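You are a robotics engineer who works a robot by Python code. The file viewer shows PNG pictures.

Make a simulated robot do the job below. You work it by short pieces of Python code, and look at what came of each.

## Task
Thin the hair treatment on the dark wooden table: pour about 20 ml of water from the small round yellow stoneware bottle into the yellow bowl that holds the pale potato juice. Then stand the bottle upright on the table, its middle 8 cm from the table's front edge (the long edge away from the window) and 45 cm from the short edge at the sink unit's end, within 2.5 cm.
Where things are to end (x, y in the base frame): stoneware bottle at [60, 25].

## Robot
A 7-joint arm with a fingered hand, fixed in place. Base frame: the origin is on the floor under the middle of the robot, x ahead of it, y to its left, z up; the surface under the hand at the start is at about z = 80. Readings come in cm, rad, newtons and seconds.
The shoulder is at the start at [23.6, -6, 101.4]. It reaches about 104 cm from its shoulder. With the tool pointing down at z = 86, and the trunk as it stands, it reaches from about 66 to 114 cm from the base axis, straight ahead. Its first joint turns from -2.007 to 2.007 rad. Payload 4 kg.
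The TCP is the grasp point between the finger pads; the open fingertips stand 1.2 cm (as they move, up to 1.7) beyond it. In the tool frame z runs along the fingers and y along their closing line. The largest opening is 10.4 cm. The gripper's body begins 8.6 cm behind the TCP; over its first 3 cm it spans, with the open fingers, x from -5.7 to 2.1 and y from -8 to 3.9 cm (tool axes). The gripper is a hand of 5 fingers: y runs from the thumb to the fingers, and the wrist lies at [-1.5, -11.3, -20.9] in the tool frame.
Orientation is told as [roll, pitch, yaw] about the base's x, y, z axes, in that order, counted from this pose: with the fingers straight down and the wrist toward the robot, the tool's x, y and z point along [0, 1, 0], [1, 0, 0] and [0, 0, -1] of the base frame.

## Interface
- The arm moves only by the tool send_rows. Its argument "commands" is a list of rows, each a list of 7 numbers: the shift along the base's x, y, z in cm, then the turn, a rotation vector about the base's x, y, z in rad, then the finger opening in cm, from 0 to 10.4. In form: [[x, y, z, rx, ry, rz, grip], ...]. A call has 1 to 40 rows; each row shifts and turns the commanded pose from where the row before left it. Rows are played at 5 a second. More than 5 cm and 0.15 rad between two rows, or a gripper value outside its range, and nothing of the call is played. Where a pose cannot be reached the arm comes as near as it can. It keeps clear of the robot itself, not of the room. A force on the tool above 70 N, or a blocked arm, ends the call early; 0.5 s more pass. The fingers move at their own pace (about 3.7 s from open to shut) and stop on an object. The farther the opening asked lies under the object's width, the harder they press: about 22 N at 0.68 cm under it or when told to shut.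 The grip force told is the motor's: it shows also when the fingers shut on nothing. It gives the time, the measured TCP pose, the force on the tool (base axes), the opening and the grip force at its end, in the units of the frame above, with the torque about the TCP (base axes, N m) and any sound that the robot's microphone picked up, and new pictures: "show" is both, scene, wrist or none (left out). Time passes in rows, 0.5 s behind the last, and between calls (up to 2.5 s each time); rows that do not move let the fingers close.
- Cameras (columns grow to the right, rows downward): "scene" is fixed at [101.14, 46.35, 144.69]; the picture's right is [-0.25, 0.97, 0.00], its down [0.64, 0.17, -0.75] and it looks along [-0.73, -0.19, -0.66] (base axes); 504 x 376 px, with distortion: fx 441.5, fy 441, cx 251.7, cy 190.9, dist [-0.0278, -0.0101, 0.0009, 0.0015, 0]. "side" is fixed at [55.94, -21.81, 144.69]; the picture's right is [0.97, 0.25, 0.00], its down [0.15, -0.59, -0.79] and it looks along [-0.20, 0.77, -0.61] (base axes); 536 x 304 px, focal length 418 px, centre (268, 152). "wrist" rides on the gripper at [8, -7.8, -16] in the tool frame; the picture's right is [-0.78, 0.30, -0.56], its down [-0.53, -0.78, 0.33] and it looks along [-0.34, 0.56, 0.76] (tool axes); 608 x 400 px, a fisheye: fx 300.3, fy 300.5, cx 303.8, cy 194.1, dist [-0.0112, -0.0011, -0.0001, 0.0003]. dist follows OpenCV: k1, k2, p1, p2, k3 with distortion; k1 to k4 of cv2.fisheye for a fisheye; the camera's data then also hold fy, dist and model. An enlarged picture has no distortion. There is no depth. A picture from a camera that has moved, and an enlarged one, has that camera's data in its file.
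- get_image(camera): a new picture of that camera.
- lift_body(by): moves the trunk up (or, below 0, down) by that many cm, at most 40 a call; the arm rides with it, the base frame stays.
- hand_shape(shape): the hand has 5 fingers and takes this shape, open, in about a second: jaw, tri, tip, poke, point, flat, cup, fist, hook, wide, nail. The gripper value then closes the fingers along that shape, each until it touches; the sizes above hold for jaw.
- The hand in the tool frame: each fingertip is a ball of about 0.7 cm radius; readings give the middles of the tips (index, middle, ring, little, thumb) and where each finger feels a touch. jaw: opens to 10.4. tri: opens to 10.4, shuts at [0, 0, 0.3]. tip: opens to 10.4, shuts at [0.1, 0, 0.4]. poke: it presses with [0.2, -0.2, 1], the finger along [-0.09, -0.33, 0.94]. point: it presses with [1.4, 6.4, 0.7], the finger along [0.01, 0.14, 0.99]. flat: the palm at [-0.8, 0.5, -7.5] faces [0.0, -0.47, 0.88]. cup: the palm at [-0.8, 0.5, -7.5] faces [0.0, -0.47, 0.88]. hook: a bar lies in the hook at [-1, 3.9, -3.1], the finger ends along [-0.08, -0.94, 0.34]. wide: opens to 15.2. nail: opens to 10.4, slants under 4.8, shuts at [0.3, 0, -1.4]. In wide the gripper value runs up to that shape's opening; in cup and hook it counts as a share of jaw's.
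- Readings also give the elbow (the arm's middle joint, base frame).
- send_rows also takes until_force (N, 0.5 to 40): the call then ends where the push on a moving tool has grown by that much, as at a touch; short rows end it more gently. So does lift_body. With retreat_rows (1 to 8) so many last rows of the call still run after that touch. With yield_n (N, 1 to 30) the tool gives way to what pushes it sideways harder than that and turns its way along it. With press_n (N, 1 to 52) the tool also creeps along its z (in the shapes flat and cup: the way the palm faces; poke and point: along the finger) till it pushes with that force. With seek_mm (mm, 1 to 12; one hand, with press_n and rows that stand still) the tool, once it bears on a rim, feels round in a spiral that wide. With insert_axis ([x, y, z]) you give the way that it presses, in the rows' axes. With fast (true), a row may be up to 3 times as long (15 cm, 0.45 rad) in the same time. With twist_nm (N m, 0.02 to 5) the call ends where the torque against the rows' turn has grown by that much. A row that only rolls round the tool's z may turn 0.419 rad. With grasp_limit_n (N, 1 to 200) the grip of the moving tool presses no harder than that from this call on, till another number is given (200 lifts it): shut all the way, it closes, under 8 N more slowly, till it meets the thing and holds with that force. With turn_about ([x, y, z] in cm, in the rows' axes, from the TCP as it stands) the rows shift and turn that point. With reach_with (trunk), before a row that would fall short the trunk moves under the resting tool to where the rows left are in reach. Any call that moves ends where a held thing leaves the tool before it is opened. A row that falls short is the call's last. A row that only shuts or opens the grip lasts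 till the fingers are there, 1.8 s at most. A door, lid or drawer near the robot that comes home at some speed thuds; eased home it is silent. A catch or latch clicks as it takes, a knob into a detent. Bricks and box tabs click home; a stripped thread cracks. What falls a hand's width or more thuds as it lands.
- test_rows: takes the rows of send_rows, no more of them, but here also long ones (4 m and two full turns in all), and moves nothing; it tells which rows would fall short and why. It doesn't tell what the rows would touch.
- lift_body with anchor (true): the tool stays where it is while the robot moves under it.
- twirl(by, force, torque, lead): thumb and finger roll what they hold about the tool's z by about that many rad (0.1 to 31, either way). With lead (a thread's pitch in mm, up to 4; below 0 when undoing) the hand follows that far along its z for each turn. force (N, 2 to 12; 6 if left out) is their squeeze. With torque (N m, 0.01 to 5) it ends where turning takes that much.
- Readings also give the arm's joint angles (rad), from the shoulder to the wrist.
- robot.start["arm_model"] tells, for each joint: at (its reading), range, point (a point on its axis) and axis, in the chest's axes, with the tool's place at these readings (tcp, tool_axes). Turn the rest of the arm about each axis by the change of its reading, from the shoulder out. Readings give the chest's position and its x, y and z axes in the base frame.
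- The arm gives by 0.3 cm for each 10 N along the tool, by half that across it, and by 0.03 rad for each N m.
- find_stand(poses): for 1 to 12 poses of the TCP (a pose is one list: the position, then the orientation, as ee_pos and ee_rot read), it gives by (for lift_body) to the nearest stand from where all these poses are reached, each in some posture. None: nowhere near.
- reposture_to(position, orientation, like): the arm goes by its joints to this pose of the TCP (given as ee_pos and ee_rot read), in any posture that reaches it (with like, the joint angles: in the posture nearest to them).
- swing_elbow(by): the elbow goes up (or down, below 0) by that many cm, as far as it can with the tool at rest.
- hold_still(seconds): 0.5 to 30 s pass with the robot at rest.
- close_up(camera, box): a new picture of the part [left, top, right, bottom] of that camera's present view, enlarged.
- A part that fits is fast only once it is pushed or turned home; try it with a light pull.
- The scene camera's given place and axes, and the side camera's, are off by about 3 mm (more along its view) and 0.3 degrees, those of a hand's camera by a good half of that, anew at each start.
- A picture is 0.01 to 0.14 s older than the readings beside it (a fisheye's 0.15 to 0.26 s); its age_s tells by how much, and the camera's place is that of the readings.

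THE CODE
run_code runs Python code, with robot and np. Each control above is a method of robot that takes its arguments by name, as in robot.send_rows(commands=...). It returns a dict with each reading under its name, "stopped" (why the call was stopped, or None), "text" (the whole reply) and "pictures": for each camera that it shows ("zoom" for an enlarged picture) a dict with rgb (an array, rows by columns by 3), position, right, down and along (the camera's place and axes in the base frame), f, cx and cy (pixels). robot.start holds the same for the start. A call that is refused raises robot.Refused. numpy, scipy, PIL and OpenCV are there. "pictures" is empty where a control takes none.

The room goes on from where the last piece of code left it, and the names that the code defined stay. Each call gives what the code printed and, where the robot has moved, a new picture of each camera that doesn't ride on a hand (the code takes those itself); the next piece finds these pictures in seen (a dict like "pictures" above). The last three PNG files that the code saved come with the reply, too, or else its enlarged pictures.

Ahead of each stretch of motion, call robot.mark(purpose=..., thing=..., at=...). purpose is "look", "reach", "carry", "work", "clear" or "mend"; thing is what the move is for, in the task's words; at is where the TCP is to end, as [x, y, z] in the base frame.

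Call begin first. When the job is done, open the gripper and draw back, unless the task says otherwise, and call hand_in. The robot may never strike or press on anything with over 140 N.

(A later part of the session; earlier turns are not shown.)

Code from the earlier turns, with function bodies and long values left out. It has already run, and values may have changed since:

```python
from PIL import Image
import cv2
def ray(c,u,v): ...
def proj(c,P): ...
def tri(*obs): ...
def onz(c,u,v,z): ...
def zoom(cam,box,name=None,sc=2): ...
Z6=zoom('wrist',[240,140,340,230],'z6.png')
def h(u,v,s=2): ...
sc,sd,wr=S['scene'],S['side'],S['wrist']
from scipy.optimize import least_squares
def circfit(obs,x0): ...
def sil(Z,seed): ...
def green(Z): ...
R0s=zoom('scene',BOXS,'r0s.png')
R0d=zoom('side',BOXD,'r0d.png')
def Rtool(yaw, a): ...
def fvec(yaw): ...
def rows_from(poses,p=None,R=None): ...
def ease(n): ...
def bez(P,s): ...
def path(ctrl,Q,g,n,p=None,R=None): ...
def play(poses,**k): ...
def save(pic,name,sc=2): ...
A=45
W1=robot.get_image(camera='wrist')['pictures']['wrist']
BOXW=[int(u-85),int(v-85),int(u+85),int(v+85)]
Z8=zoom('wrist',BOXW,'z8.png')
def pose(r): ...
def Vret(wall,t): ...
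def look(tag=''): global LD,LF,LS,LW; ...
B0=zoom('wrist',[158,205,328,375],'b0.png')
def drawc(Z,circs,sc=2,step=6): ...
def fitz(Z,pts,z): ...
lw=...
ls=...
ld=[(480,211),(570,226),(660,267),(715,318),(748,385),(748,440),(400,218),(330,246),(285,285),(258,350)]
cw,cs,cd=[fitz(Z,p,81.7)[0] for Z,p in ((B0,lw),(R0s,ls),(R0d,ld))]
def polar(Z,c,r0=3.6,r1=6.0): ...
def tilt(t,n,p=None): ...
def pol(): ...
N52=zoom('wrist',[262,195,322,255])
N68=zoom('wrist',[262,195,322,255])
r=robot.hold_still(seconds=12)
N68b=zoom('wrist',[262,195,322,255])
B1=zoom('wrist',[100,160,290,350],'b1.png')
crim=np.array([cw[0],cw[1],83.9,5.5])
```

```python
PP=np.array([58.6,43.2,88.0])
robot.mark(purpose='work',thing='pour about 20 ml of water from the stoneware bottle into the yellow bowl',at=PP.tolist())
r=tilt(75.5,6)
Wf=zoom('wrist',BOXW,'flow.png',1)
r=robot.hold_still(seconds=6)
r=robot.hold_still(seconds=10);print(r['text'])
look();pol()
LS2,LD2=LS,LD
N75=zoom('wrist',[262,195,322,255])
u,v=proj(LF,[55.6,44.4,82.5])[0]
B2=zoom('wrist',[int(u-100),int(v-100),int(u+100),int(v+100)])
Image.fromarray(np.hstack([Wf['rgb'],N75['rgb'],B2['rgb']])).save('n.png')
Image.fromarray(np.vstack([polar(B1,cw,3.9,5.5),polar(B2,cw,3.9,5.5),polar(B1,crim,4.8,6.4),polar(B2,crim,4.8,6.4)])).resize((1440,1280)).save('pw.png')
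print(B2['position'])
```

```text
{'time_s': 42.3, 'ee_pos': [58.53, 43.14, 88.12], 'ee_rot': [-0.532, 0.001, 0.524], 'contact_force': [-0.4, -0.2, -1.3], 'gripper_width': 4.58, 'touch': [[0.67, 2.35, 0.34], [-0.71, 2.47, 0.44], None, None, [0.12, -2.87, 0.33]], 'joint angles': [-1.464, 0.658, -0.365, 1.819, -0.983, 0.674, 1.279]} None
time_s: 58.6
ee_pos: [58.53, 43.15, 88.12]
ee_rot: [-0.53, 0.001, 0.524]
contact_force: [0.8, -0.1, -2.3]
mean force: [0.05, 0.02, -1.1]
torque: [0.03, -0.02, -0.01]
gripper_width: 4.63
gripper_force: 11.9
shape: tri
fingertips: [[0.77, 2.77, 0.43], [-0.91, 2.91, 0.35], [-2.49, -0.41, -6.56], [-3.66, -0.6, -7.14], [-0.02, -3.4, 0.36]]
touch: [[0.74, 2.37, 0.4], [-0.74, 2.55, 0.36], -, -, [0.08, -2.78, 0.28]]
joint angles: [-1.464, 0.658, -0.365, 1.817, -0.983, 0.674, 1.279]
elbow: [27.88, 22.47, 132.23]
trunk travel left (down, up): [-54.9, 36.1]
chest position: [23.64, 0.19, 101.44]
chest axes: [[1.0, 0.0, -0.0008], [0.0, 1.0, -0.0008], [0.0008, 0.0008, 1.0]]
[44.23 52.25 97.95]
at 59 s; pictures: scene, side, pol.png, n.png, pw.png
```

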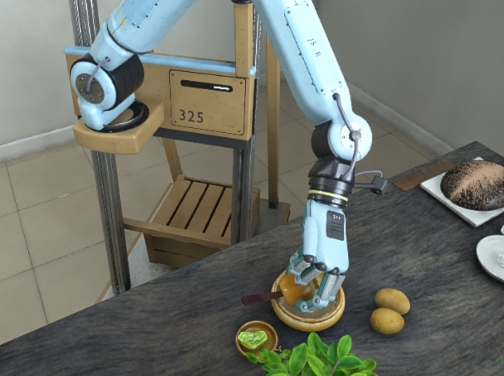

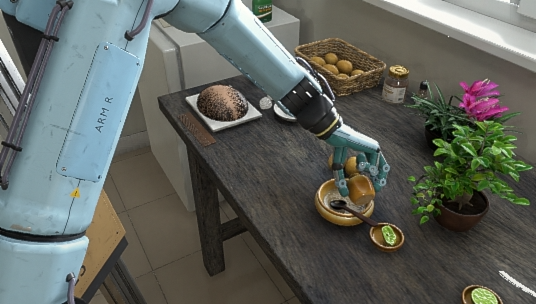

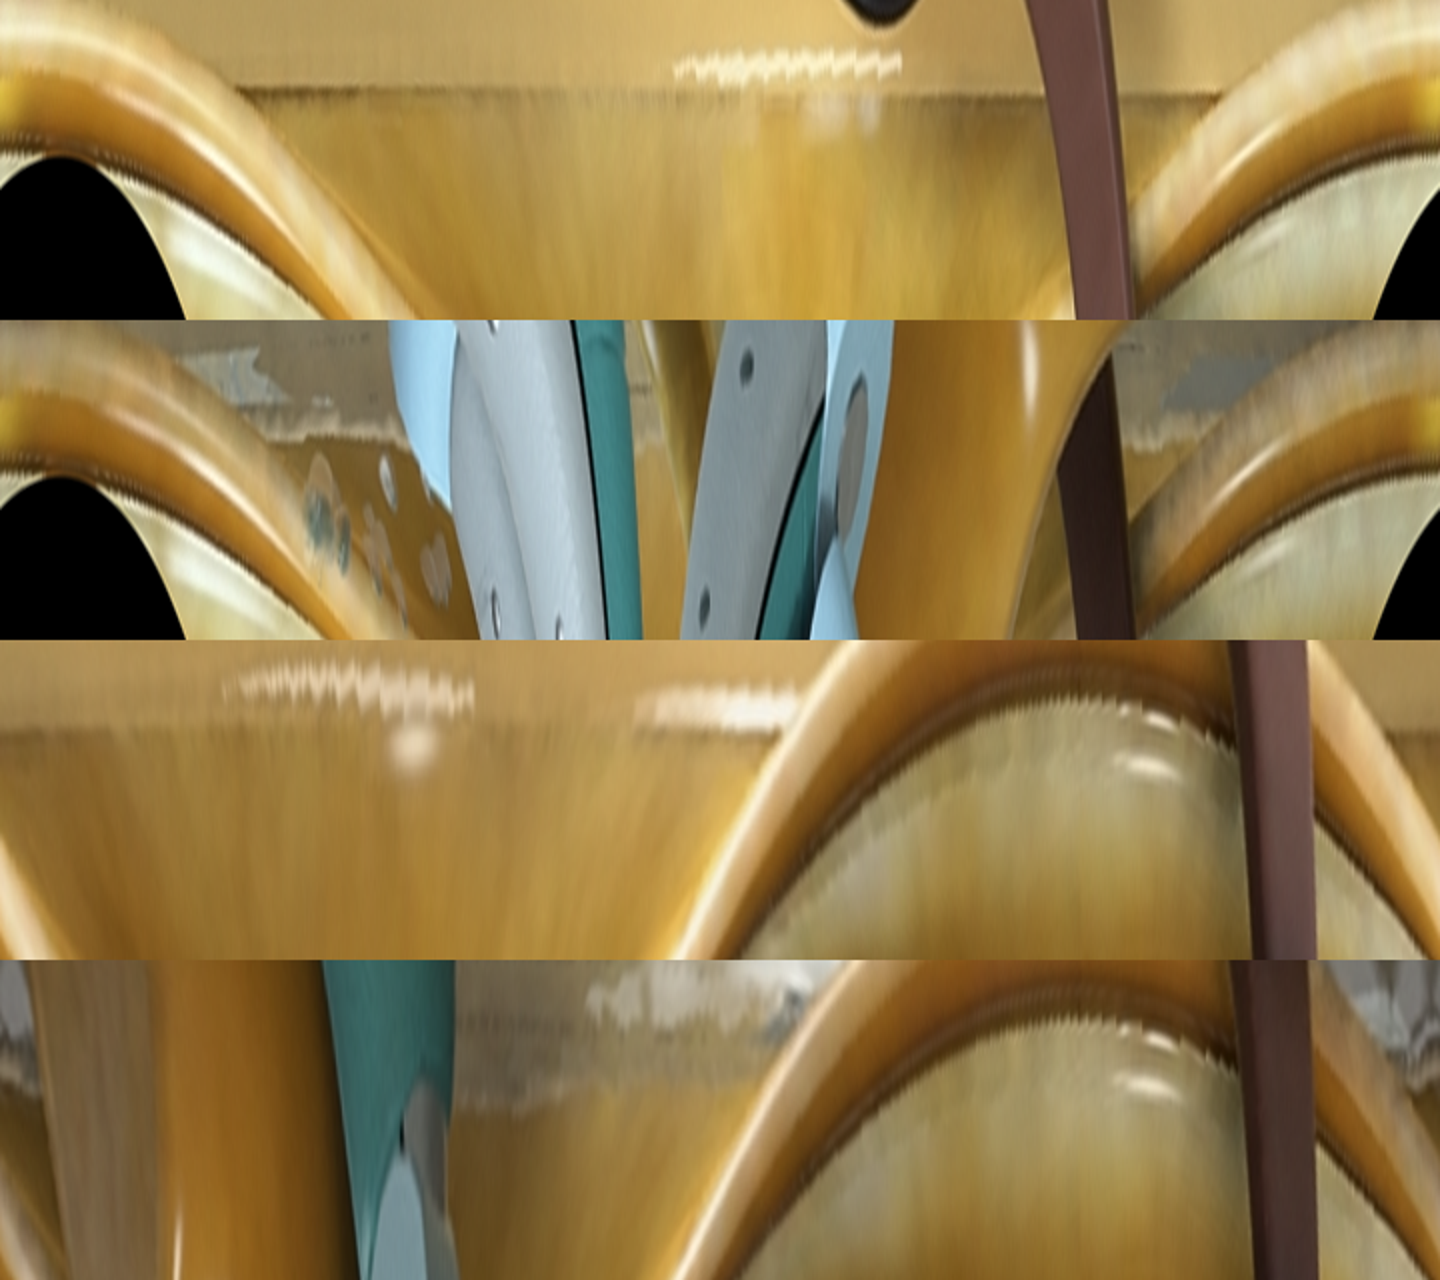

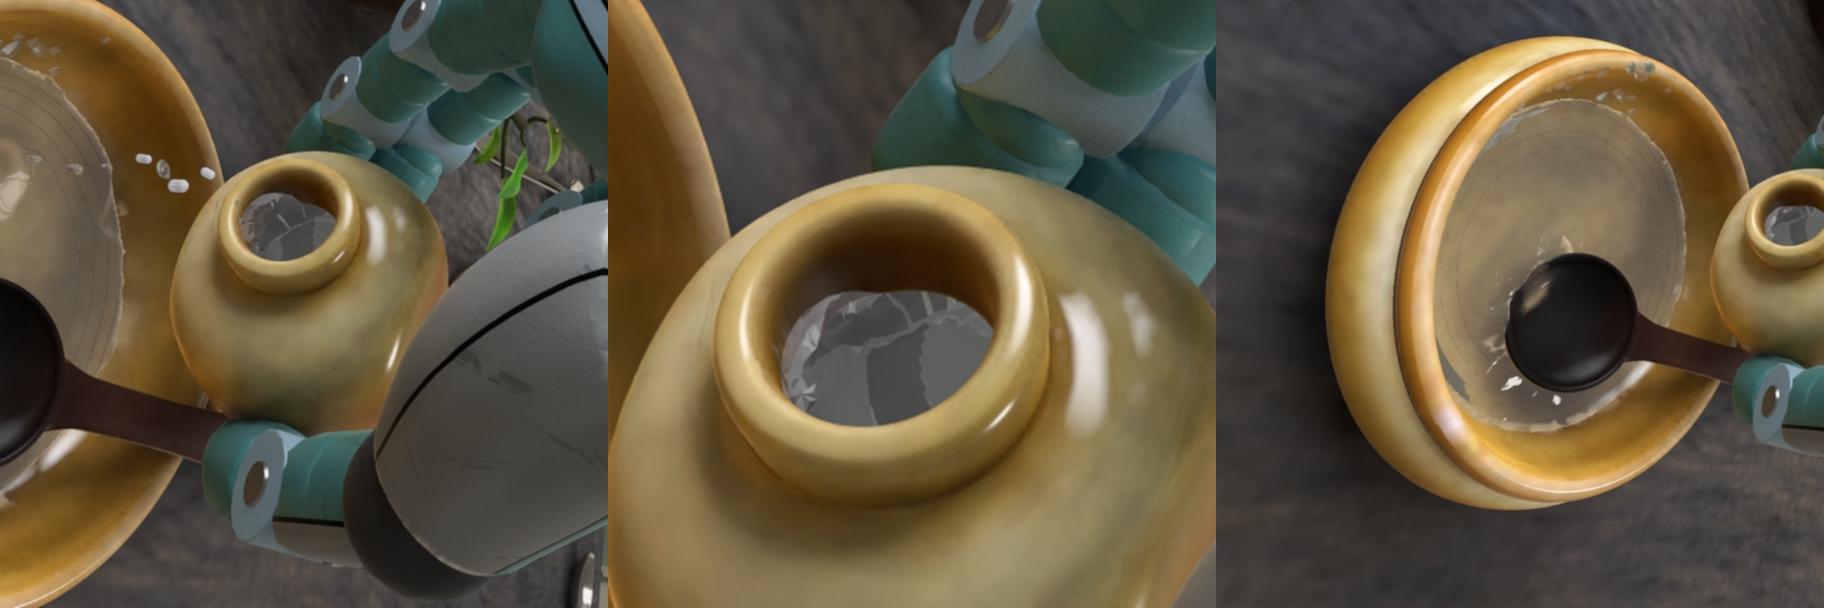

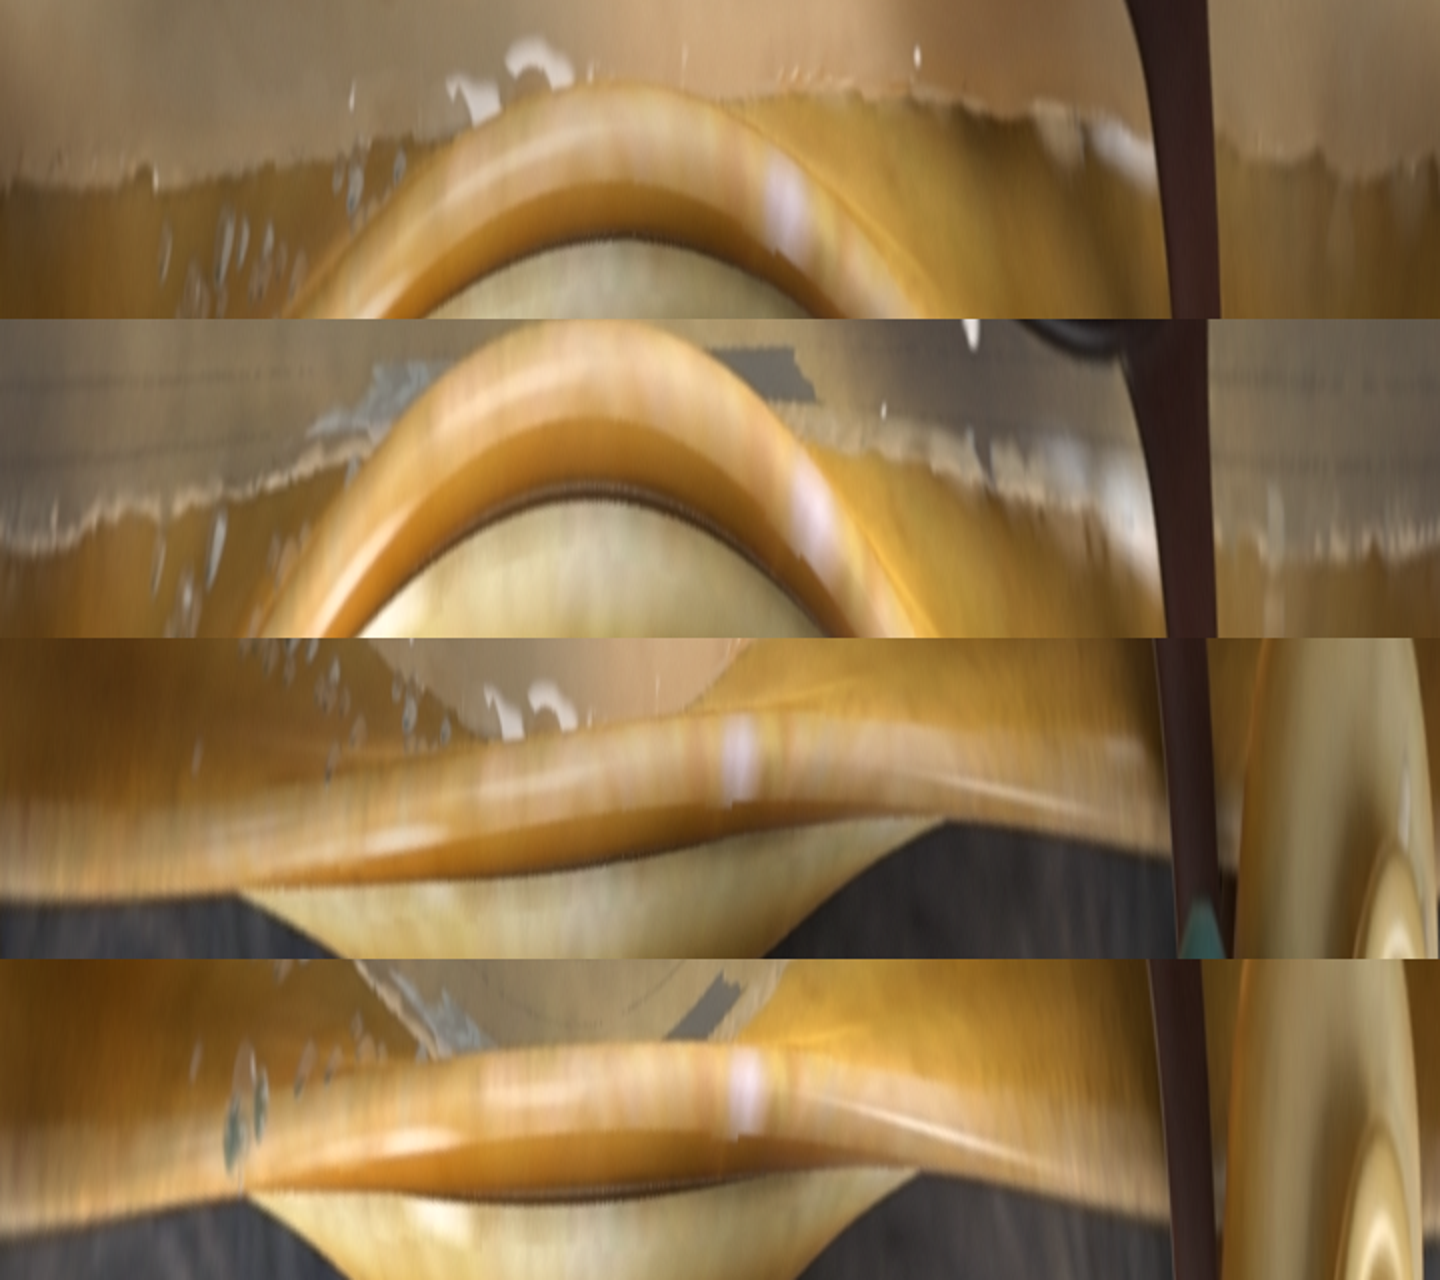

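```python
r=tilt(78,3)
Wf=zoom('wrist',BOXW)
r=robot.hold_still(seconds=4)
N78=zoom('wrist',[262,195,322,255])
look();LS3,LD3=LS,LD
r=tilt(0,20,p=np.array([58.2,43.4,90.0]))
look();pol()
u,v=proj(LF,[55.6,44.4,82.5])[0]
B3=zoom('wrist',[int(u-85),int(v-85),int(u+85),int(v+85)])
Image.fromarray(np.hstack([Wf['rgb'],N78['rgb'],B3['rgb']])).save('n.png')
```

```text
{'time_s': 60.1, 'ee_pos': [58.52, 43.11, 88.07], 'ee_rot': [-0.573, -0.001, 0.524], 'contact_force': [0.4, -0.4, -1.3], 'gripper_width': 4.63, 'touch': [[0.72, 2.35, 0.41], [-0.72, 2.45, 0.36], None, None, [0.12, -2.78, 0.27]], 'joint angles': [-1.449, 0.668, -0.33, 1.805, -1.014, 0.726, 1.286]} None
{'time_s': 69.7, 'ee_pos': [58.07, 43.24, 89.98], 'ee_rot': [0.786, 0.004, 0.523], 'contact_force': [-0.2, 0.9, -1.6], 'gripper_width': 4.61, 'touch': [[0.71, 2.43, 0.38], [-0.67, 2.52, 0.34], None, None, [0.06, -2.78, 0.24]], 'joint angles': [-1.042, 0.548, -0.361, 2.18, -0.885, -0.75, 1.597]} None
at 71 s; pictures: scene, side, lb.png, pol.png, n.png
```

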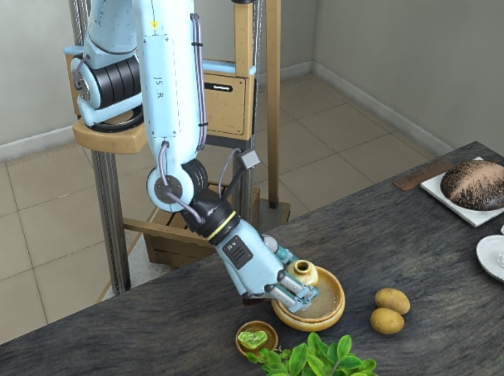

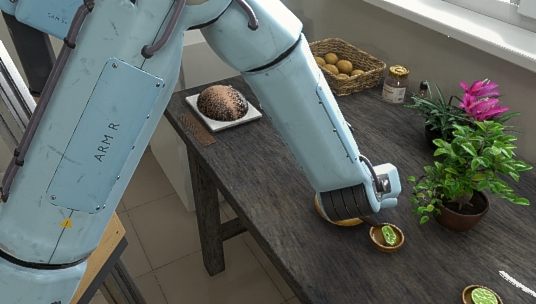

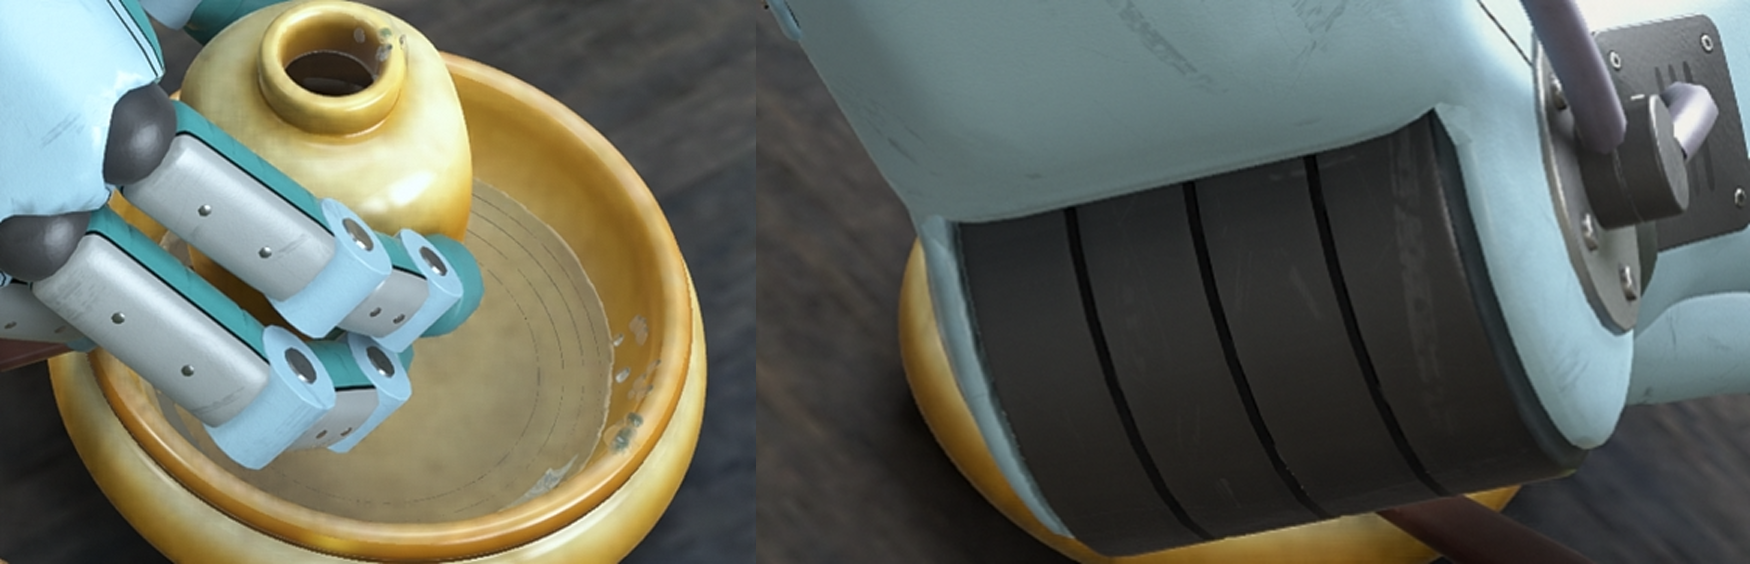

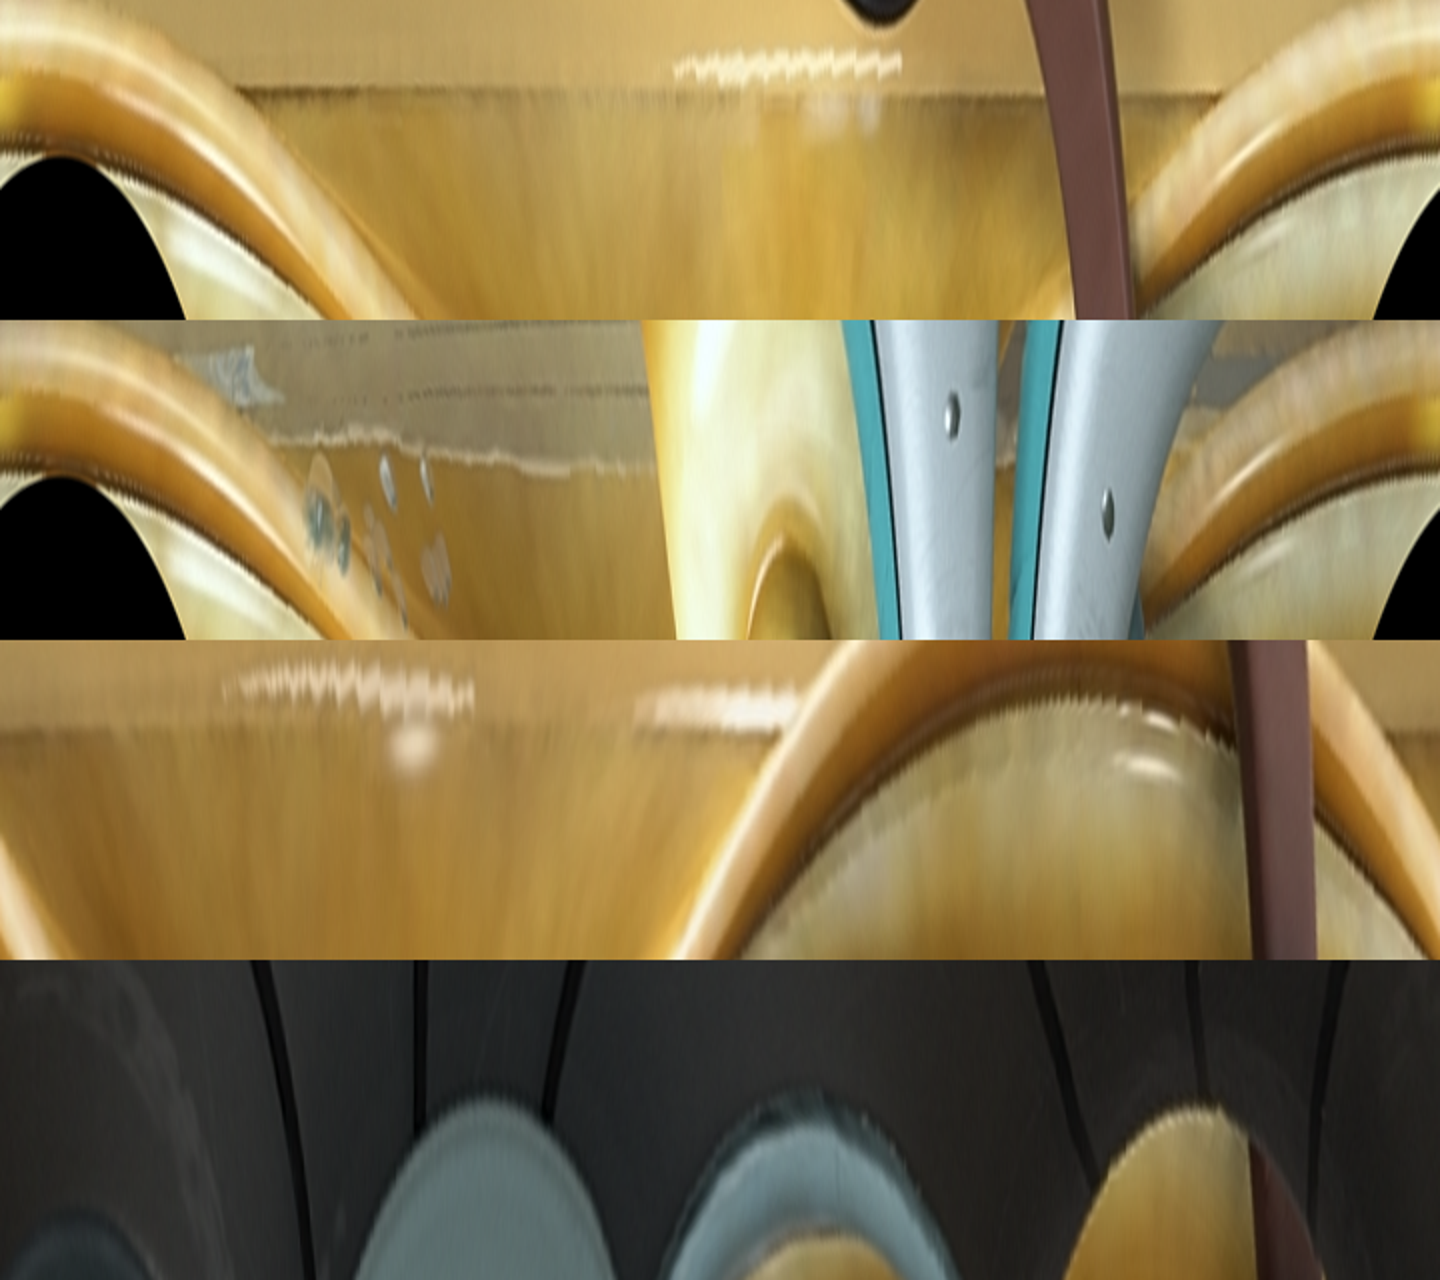

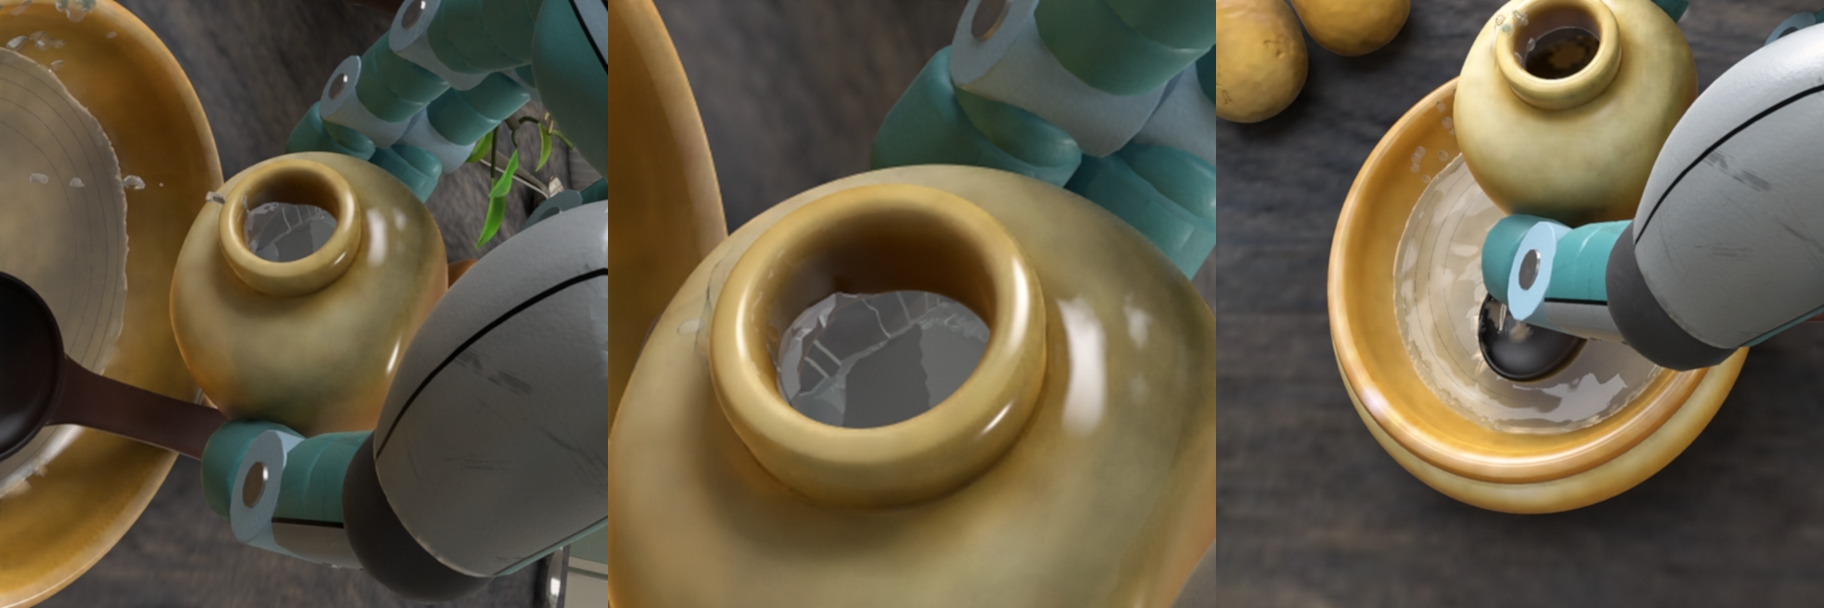

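```python
r=robot.hold_still(seconds=8);print(r['text'])
look()
ims=[polar(R0s,cs,3.9,5.5),polar(LS,cs,3.9,5.5),polar(R0d,cd,3.9,5.5),polar(LD3,cd,3.9,5.5)]
Image.fromarray(np.vstack(ims)).resize((1440,1280)).save('pol.png')
Image.fromarray(np.hstack([Z8['rgb'],LW['rgb']])).resize((1824,912),Image.LANCZOS).save('n.png')
save(LS,'ls.png')
```

```text
time_s: 82.0
ee_pos: [58.1, 43.26, 90.04]
ee_rot: [0.79, 0.004, 0.524]
contact_force: [0.0, -0.2, -0.1]
mean force: [0.02, -0.06, -1.13]
torque: [0.04, -0.01, 0.02]
gripper_width: 4.54
gripper_force: 12.0
shape: tri
fingertips: [[0.83, 2.88, 0.39], [-0.94, 2.87, 0.44], [-2.49, -0.41, -6.56], [-3.66, -0.6, -7.14], [-0.02, -3.4, 0.36]]
touch: [[0.7, 2.36, 0.42], [-0.68, 2.51, 0.34], -, -, [0.1, -2.8, 0.37]]
joint angles: [-1.04, 0.55, -0.361, 2.18, -0.887, -0.754, 1.599]
elbow: [37.68, 15.15, 135.64]
trunk travel left (down, up): [-54.9, 36.1]
chest position: [23.65, 0.16, 101.49]
chest axes: [[1.0, 0.0, -0.0009], [0.0, 1.0, -0.0005], [0.0009, 0.0005, 1.0]]
at 82 s; pictures: scene, side, pol.png, n.png, ls.png
```

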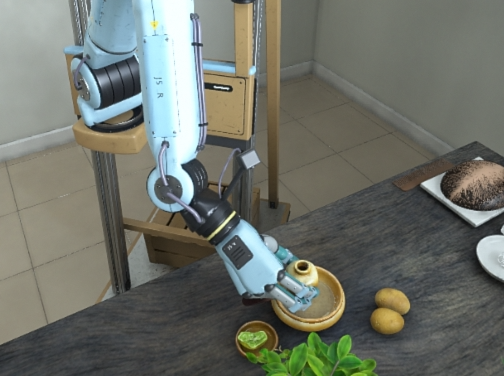

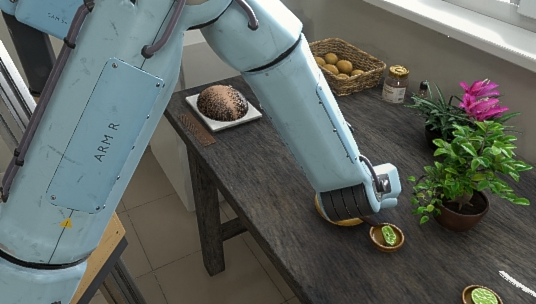

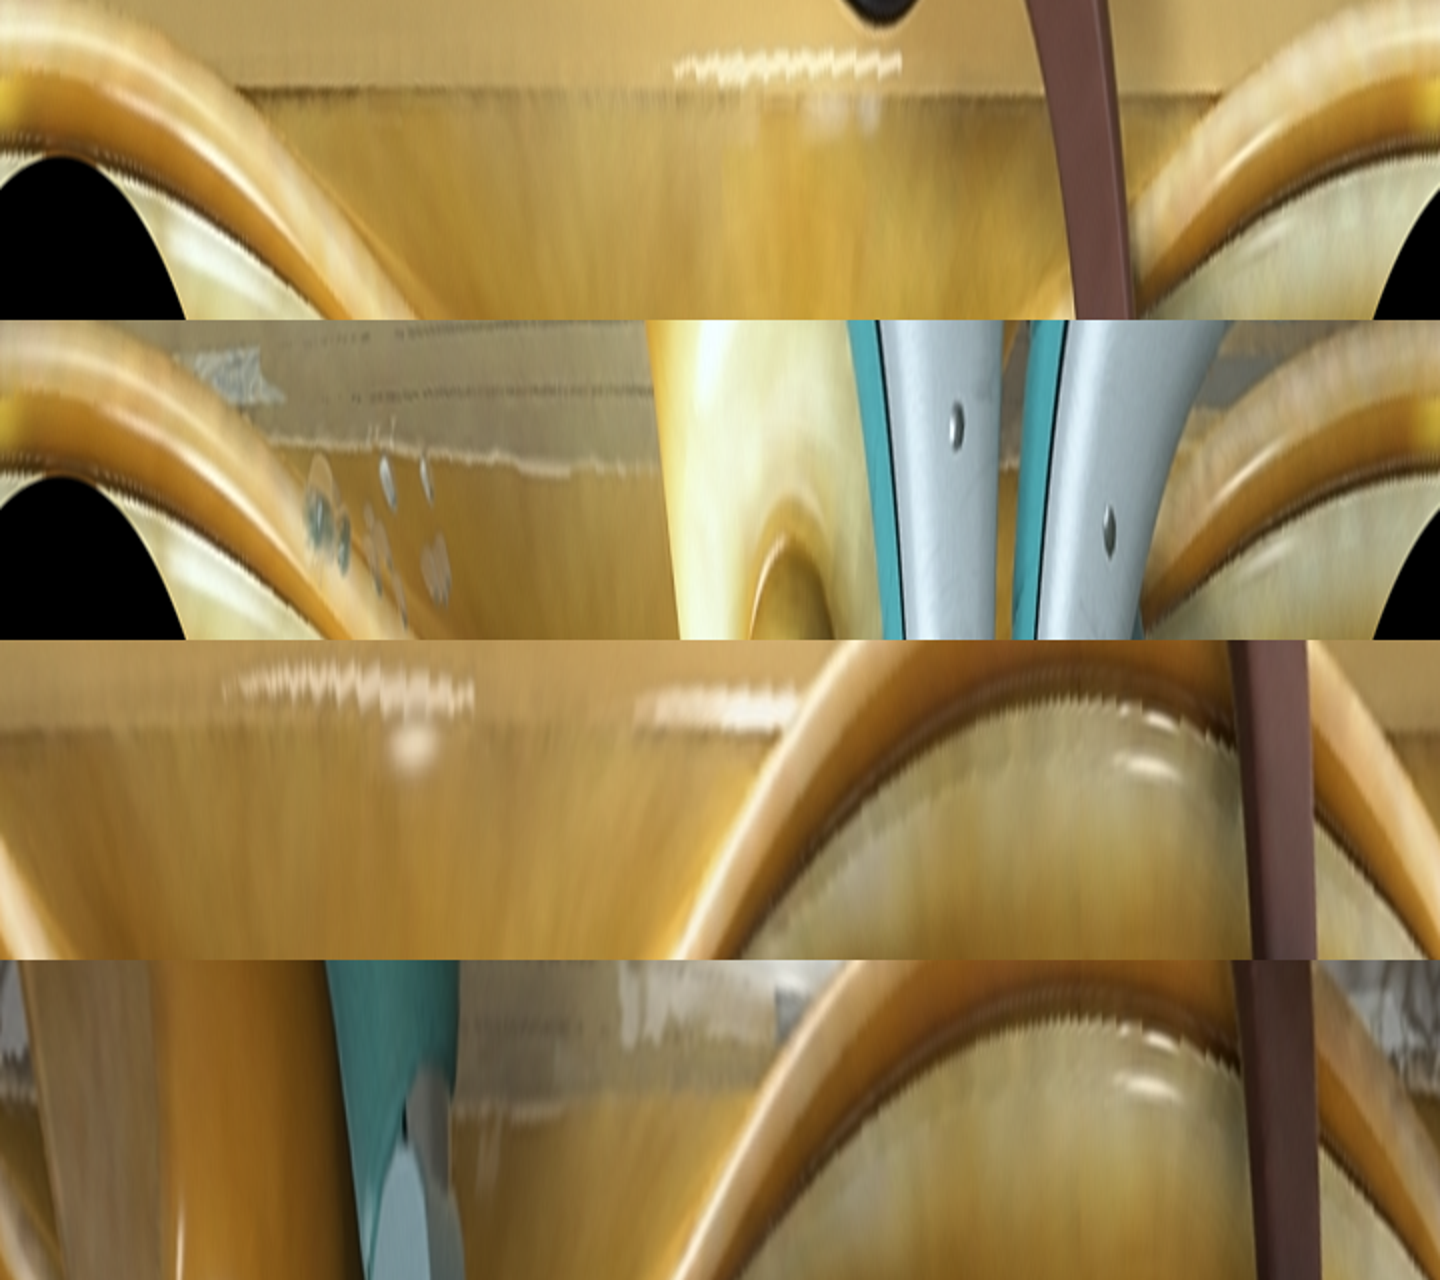

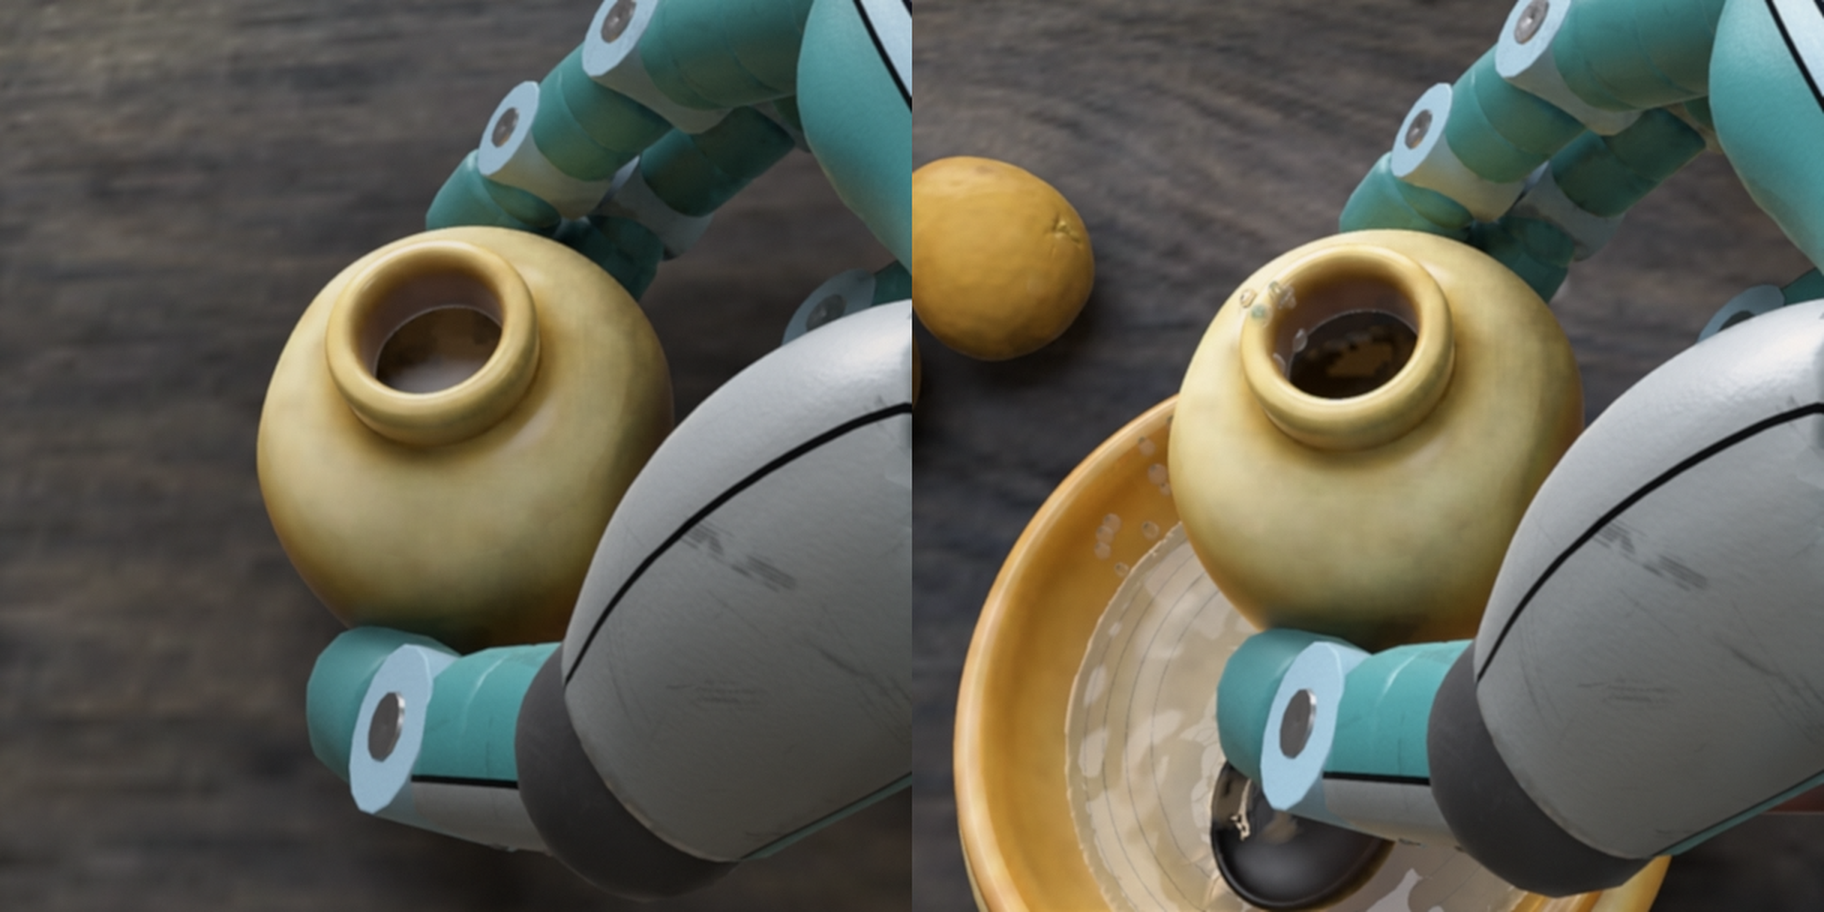

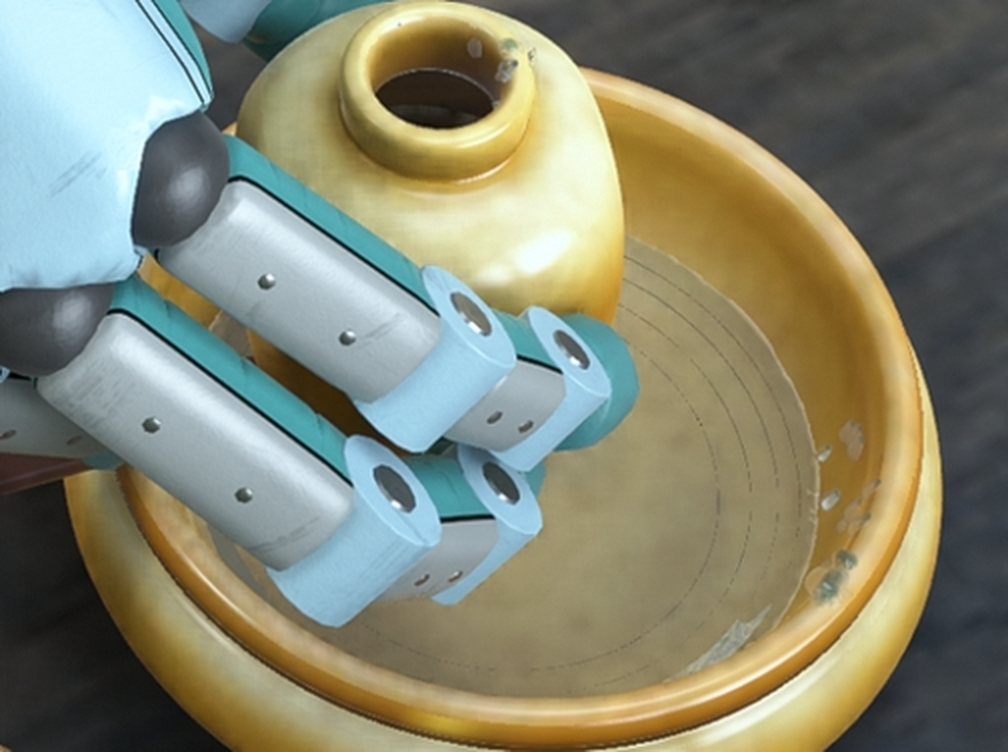

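```python
u,v=proj(LF,[54.4,43.4,82.4])[0]
SP=zoom('wrist',[int(u-30),int(v-30),int(u+30),int(v+30)])
def crop(Z,P,half,size=600):
    u,v=proj(Z,P)[0];d=(np.array(P)-Z['position'])@Z['along'];hp=half*Z['f']/d
    s=size/(2*hp);M=np.array([[s,0,size/2-s*u],[0,s,size/2-s*v]])
    C=dict(Z);C['rgb']=cv2.warpAffine(Z['rgb'],M,(size,size),flags=cv2.INTER_CUBIC)
    C['f']=Z['f']*s;C['cx']=Z['cx']*s+M[0,2];C['cy']=Z['cy']*s+M[1,2];return C
Ps=[54.5,43.3,82.6]
CR=[crop(Z,Ps,2.7) for Z in (R0s,R0d,Z6,B0,B2,SP)]
gam=lambda a:(255*(a/255.)**0.6).astype(np.uint8)
Image.fromarray(gam(np.vstack([np.hstack([c['rgb'] for c in CR[:3]]),np.hstack([c['rgb'] for c in CR[3:]])]))).save('sp.png')
```

```text
at 82 s; pictures: sp.png
```

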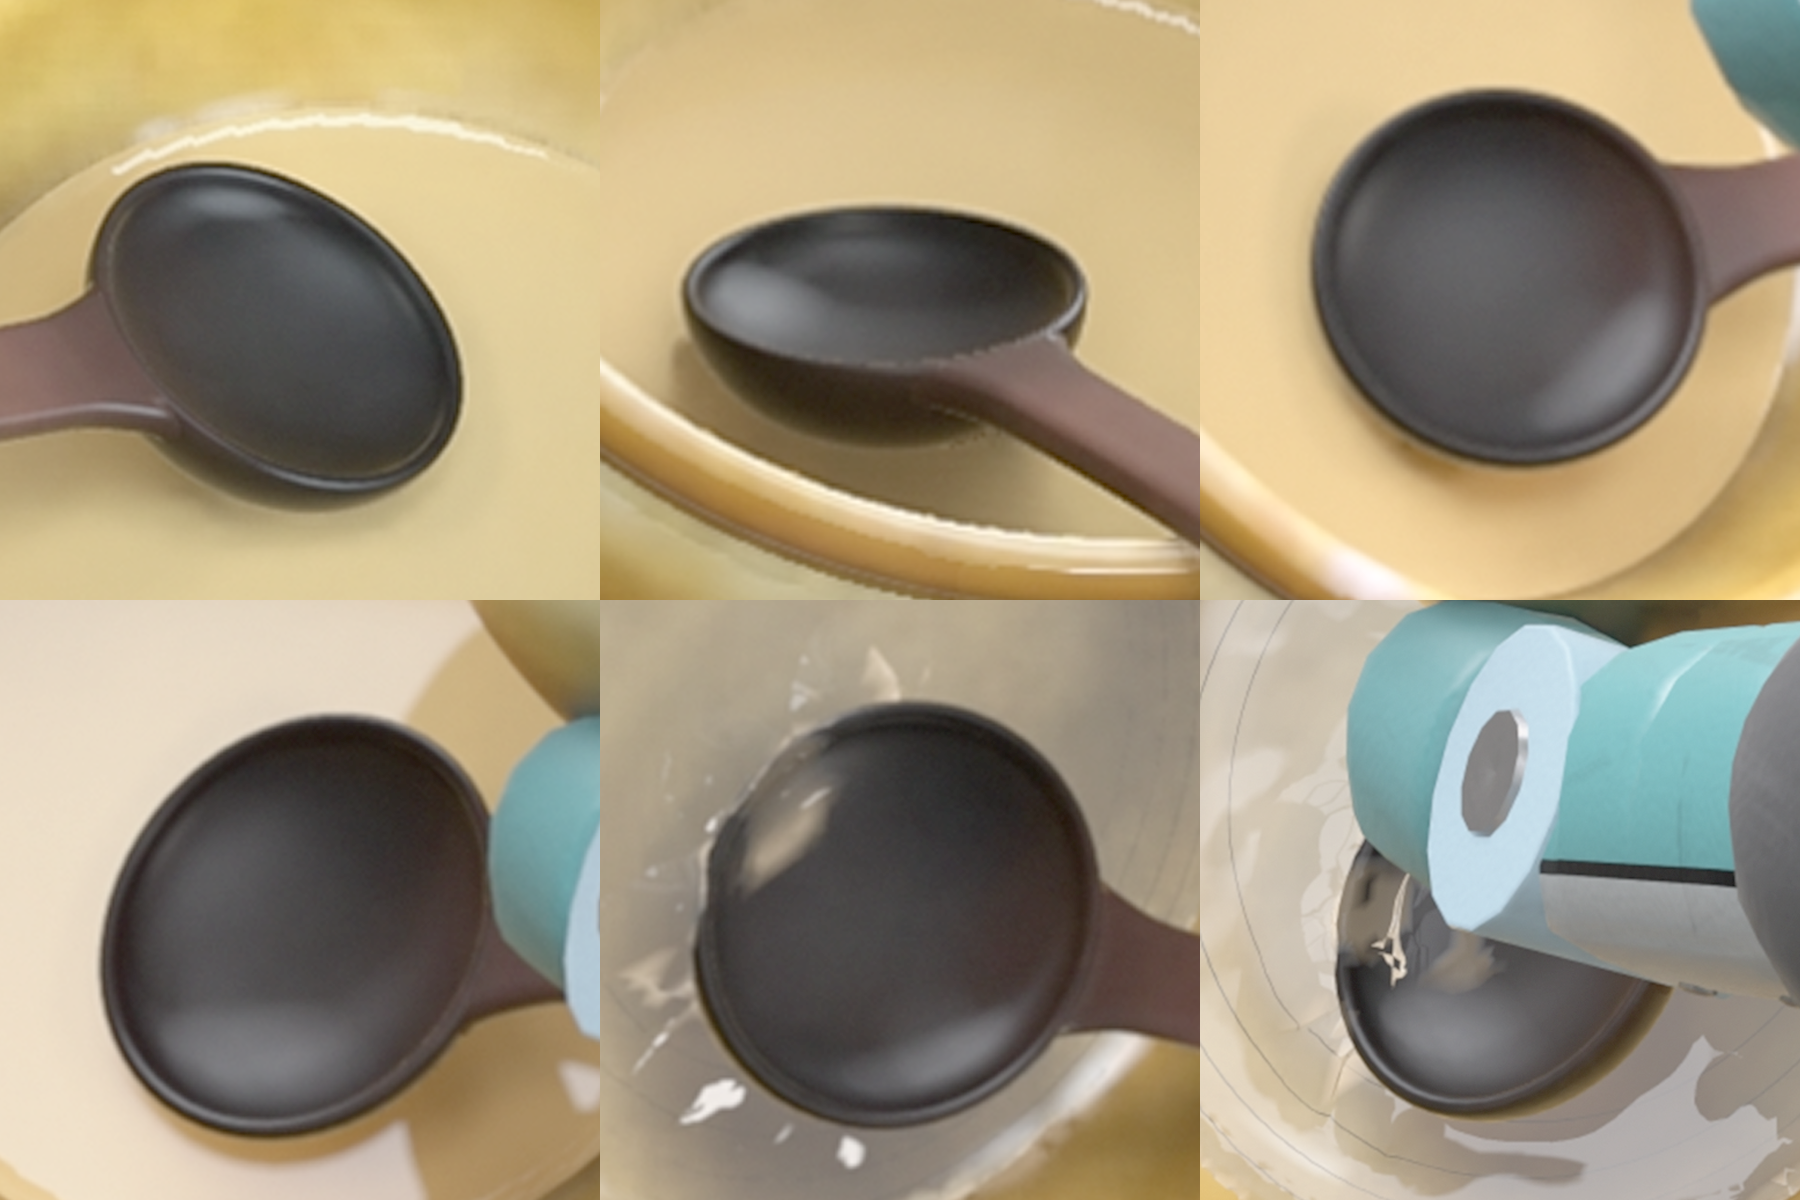

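```python
spts=[[(205,167),(300,193),(390,265),(445,340),(455,400),(420,465),(345,487),(260,465),(180,412),(120,335),(100,260),(130,190)],
      [(690,292),(740,238),(880,210),(1000,228),(1078,288),(1050,335),(900,368),(800,360),(720,330)],
      [(1500,96),(1400,125),(1335,205),(1322,280),(1360,380),(1440,442),(1530,458),(1640,412),(1698,300),(1675,195),(1600,120)],
      [(340,720),(240,750),(150,840),(108,960),(140,1070),(270,1130),(390,1090),(465,1005),(480,820),(420,745)]]
offs=[(0,0),(600,0),(1200,0),(0,600)]
l6=[(520,337),(400,380),(340,450),(680,390),(760,480),(835,760),(770,860),(670,907)]
cams=[]
for C,Z,p in zip(CR[:4],(R0s,R0d,Z6,B0),(ls,ld,l6,lw)):
    c,_=fitz(Z,p,81.7);k=4.38/c[3]
    C=dict(C);C['position']=np.array([55.6,44.4,81.7])+(Z['position']-c[:3])*k;cams.append(C);print(c.round(2))
def res(x):
    n=np.array([x[3],x[4],1]);n/=np.linalg.norm(n);out=[]
    for C,pts,o_ in zip(cams,spts,offs):
        for p in pts:
            o,d=ray(C,p[0]-o_[0],p[1]-o_[1]);P=o+d*((x[:3]-o)@n)/(d@n);out.append((np.linalg.norm(P-x[:3])-x[5])*abs(d@n)**.5)
    return out
s=least_squares(res,[54.5,43.3,82.6,-.2,.25,1.7]);x=s.x
tl=np.arctan(np.hypot(x[3],x[4]));print(x.round(2),np.degrees(tl),np.std(s.fun),'lowest rim',x[2]-x[5]*np.sin(tl))
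# table edges
e=np.array([onz(sc,*h(*p,3),80)[:2] for p in [(0,1035),(500,822),(1000,607),(1429,423)]]+[onz(sd,*h(*p,3),80)[:2] for p in [(474,292),(700,590),(940,905)]])
m=e.mean(0);dv=np.linalg.svd(e-m)[2];n=dv[1]*np.sign(dv[1][0]);print('dist to front edge',(np.array([60,25])-m)@n,n)
t=np.array([n[1],-n[0]])
for p in [(1135,80),(1180,122)]:
    q=onz(W1,*h(*p),80);print(q,(q[:2]-[60,25])@t)
```

```text
[55.8  44.32 81.7   4.37]
[55.4  44.71 81.7   4.34]
[55.92 44.42 81.7   4.4 ]
[55.58 44.39 81.7   4.49]
[54.53 43.22 82.49 -0.18  0.35  1.74] 21.4966560547468 0.027847563419826242 lowest rim 81.84890686668241
dist to front edge 7.896782528393354 [0.70685139 0.70736208]
[138.13  36.57  80.  ] 47.08792904286919
[128.52  28.56  80.  ] 45.95205902706982
at 82 s; pictures: none, as the robot has not moved
```

```python
TG=np.array([60.1,25.1,82.65]);Rp=Rtool(35,A)
robot.mark(purpose='carry',thing='stoneware bottle, to stand upright on the table',at=TG.tolist())
ps=path([[57.5,41,95.5],[58.5,25.5,98],[60.1,25.1,92],TG+[0,0,0.9]],Rp,0,20)
print(np.array([p for p,_,_ in ps]).round(1).tolist())
t=robot.test_rows(commands=rows_from(ps+[(TG,Rp,0),(TG+[1.5,-2,14],Rp,0)]));print(t['text'])
if 'every row is in reach' in t['text']:
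    r=play(ps);print(r['ee_pos'],r['contact_force'])
    if not r['stopped']:
        r=play([(TG+[0,0,0.9-0.2*i],Rp,0) for i in range(1,8)],until_force=3);print(r['text'])
LW=zoom('wrist',BOXW,'lw.png',1)
u,v=proj(sc,[60,25,83])[0]
ZS=zoom('scene',[int(u-50),int(v-40),int(u+50),int(v+35)],'zs.png')
```

```text
[[58.2, 43.3, 90.2], [58.1, 43.1, 90.6], [58.1, 42.6, 91.3], [58.0, 41.7, 92.1], [58.0, 40.4, 92.9], [58.0, 38.7, 93.7], [58.1, 36.7, 94.4], [58.3, 34.5, 94.7], [58.5, 32.4, 94.8], [58.7, 30.4, 94.5], [59.0, 28.7, 93.8], [59.3, 27.3, 92.7], [59.5, 26.3, 91.4], [59.7, 25.7, 89.9], [59.9, 25.4, 88.4], [60.0, 25.2, 86.9], [60.1, 25.1, 85.5], [60.1, 25.1, 84.5], [60.1, 25.1, 83.8], [60.1, 25.1, 83.6]]
every row is in reach
fingertips at the last pose, as now bent (base frame): [[63.4, 25.2, 97.0], [64.2, 24.3, 95.8], [64.9, 17.5, 99.6], [65.5, 16.3, 99.1], [58.8, 21.2, 96.5]]
[60.15, 24.87, 83.66] [0.5, 0.9, -1.8]
STOPPED stopped in row 7: the force on the tool changed by as much as was asked; the commanded pose now lies on the row's line, as far along as the tool got
time_s: 88.5
ee_pos: [60.12, 24.96, 82.7]
ee_rot: [0.789, 0.0, 0.607]
contact_force: [0.0, 0.2, 0.4]
torque: [0.0, -0.05, 0.01]
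gripper_width: 4.48
gripper_force: 12.4
shape: tri
fingertips: [[0.92, 2.87, 0.43], [-0.77, 2.88, 0.43], [-2.49, -0.41, -6.56], [-3.66, -0.6, -7.14], [0.08, -3.34, 0.33]]
touch: [[0.79, 2.38, 0.33], [-0.6, 2.53, 0.43], -, -, [0.25, -2.76, 0.39]]
joint angles: [-0.698, 0.693, -0.45, 2.358, -1.141, -1.157, 1.325]
elbow: [47.66, 11.92, 131.75]
joints allow a turn about the tool's z of: [0.873, -5.585]
trunk travel left (down, up): [-54.9, 36.1]
chest position: [23.6, 0.04, 101.41]
chest axes: [[1.0, 0.0, -0.001], [0.0, 1.0, -0.0002], [0.001, 0.0002, 1.0]]
stopped in row 7: the force on the tool changed by as much as was asked; the commanded pose now lies on the row's line, as far along as the tool got
at 88 s; pictures: scene, side, lw.png, zs.png
```

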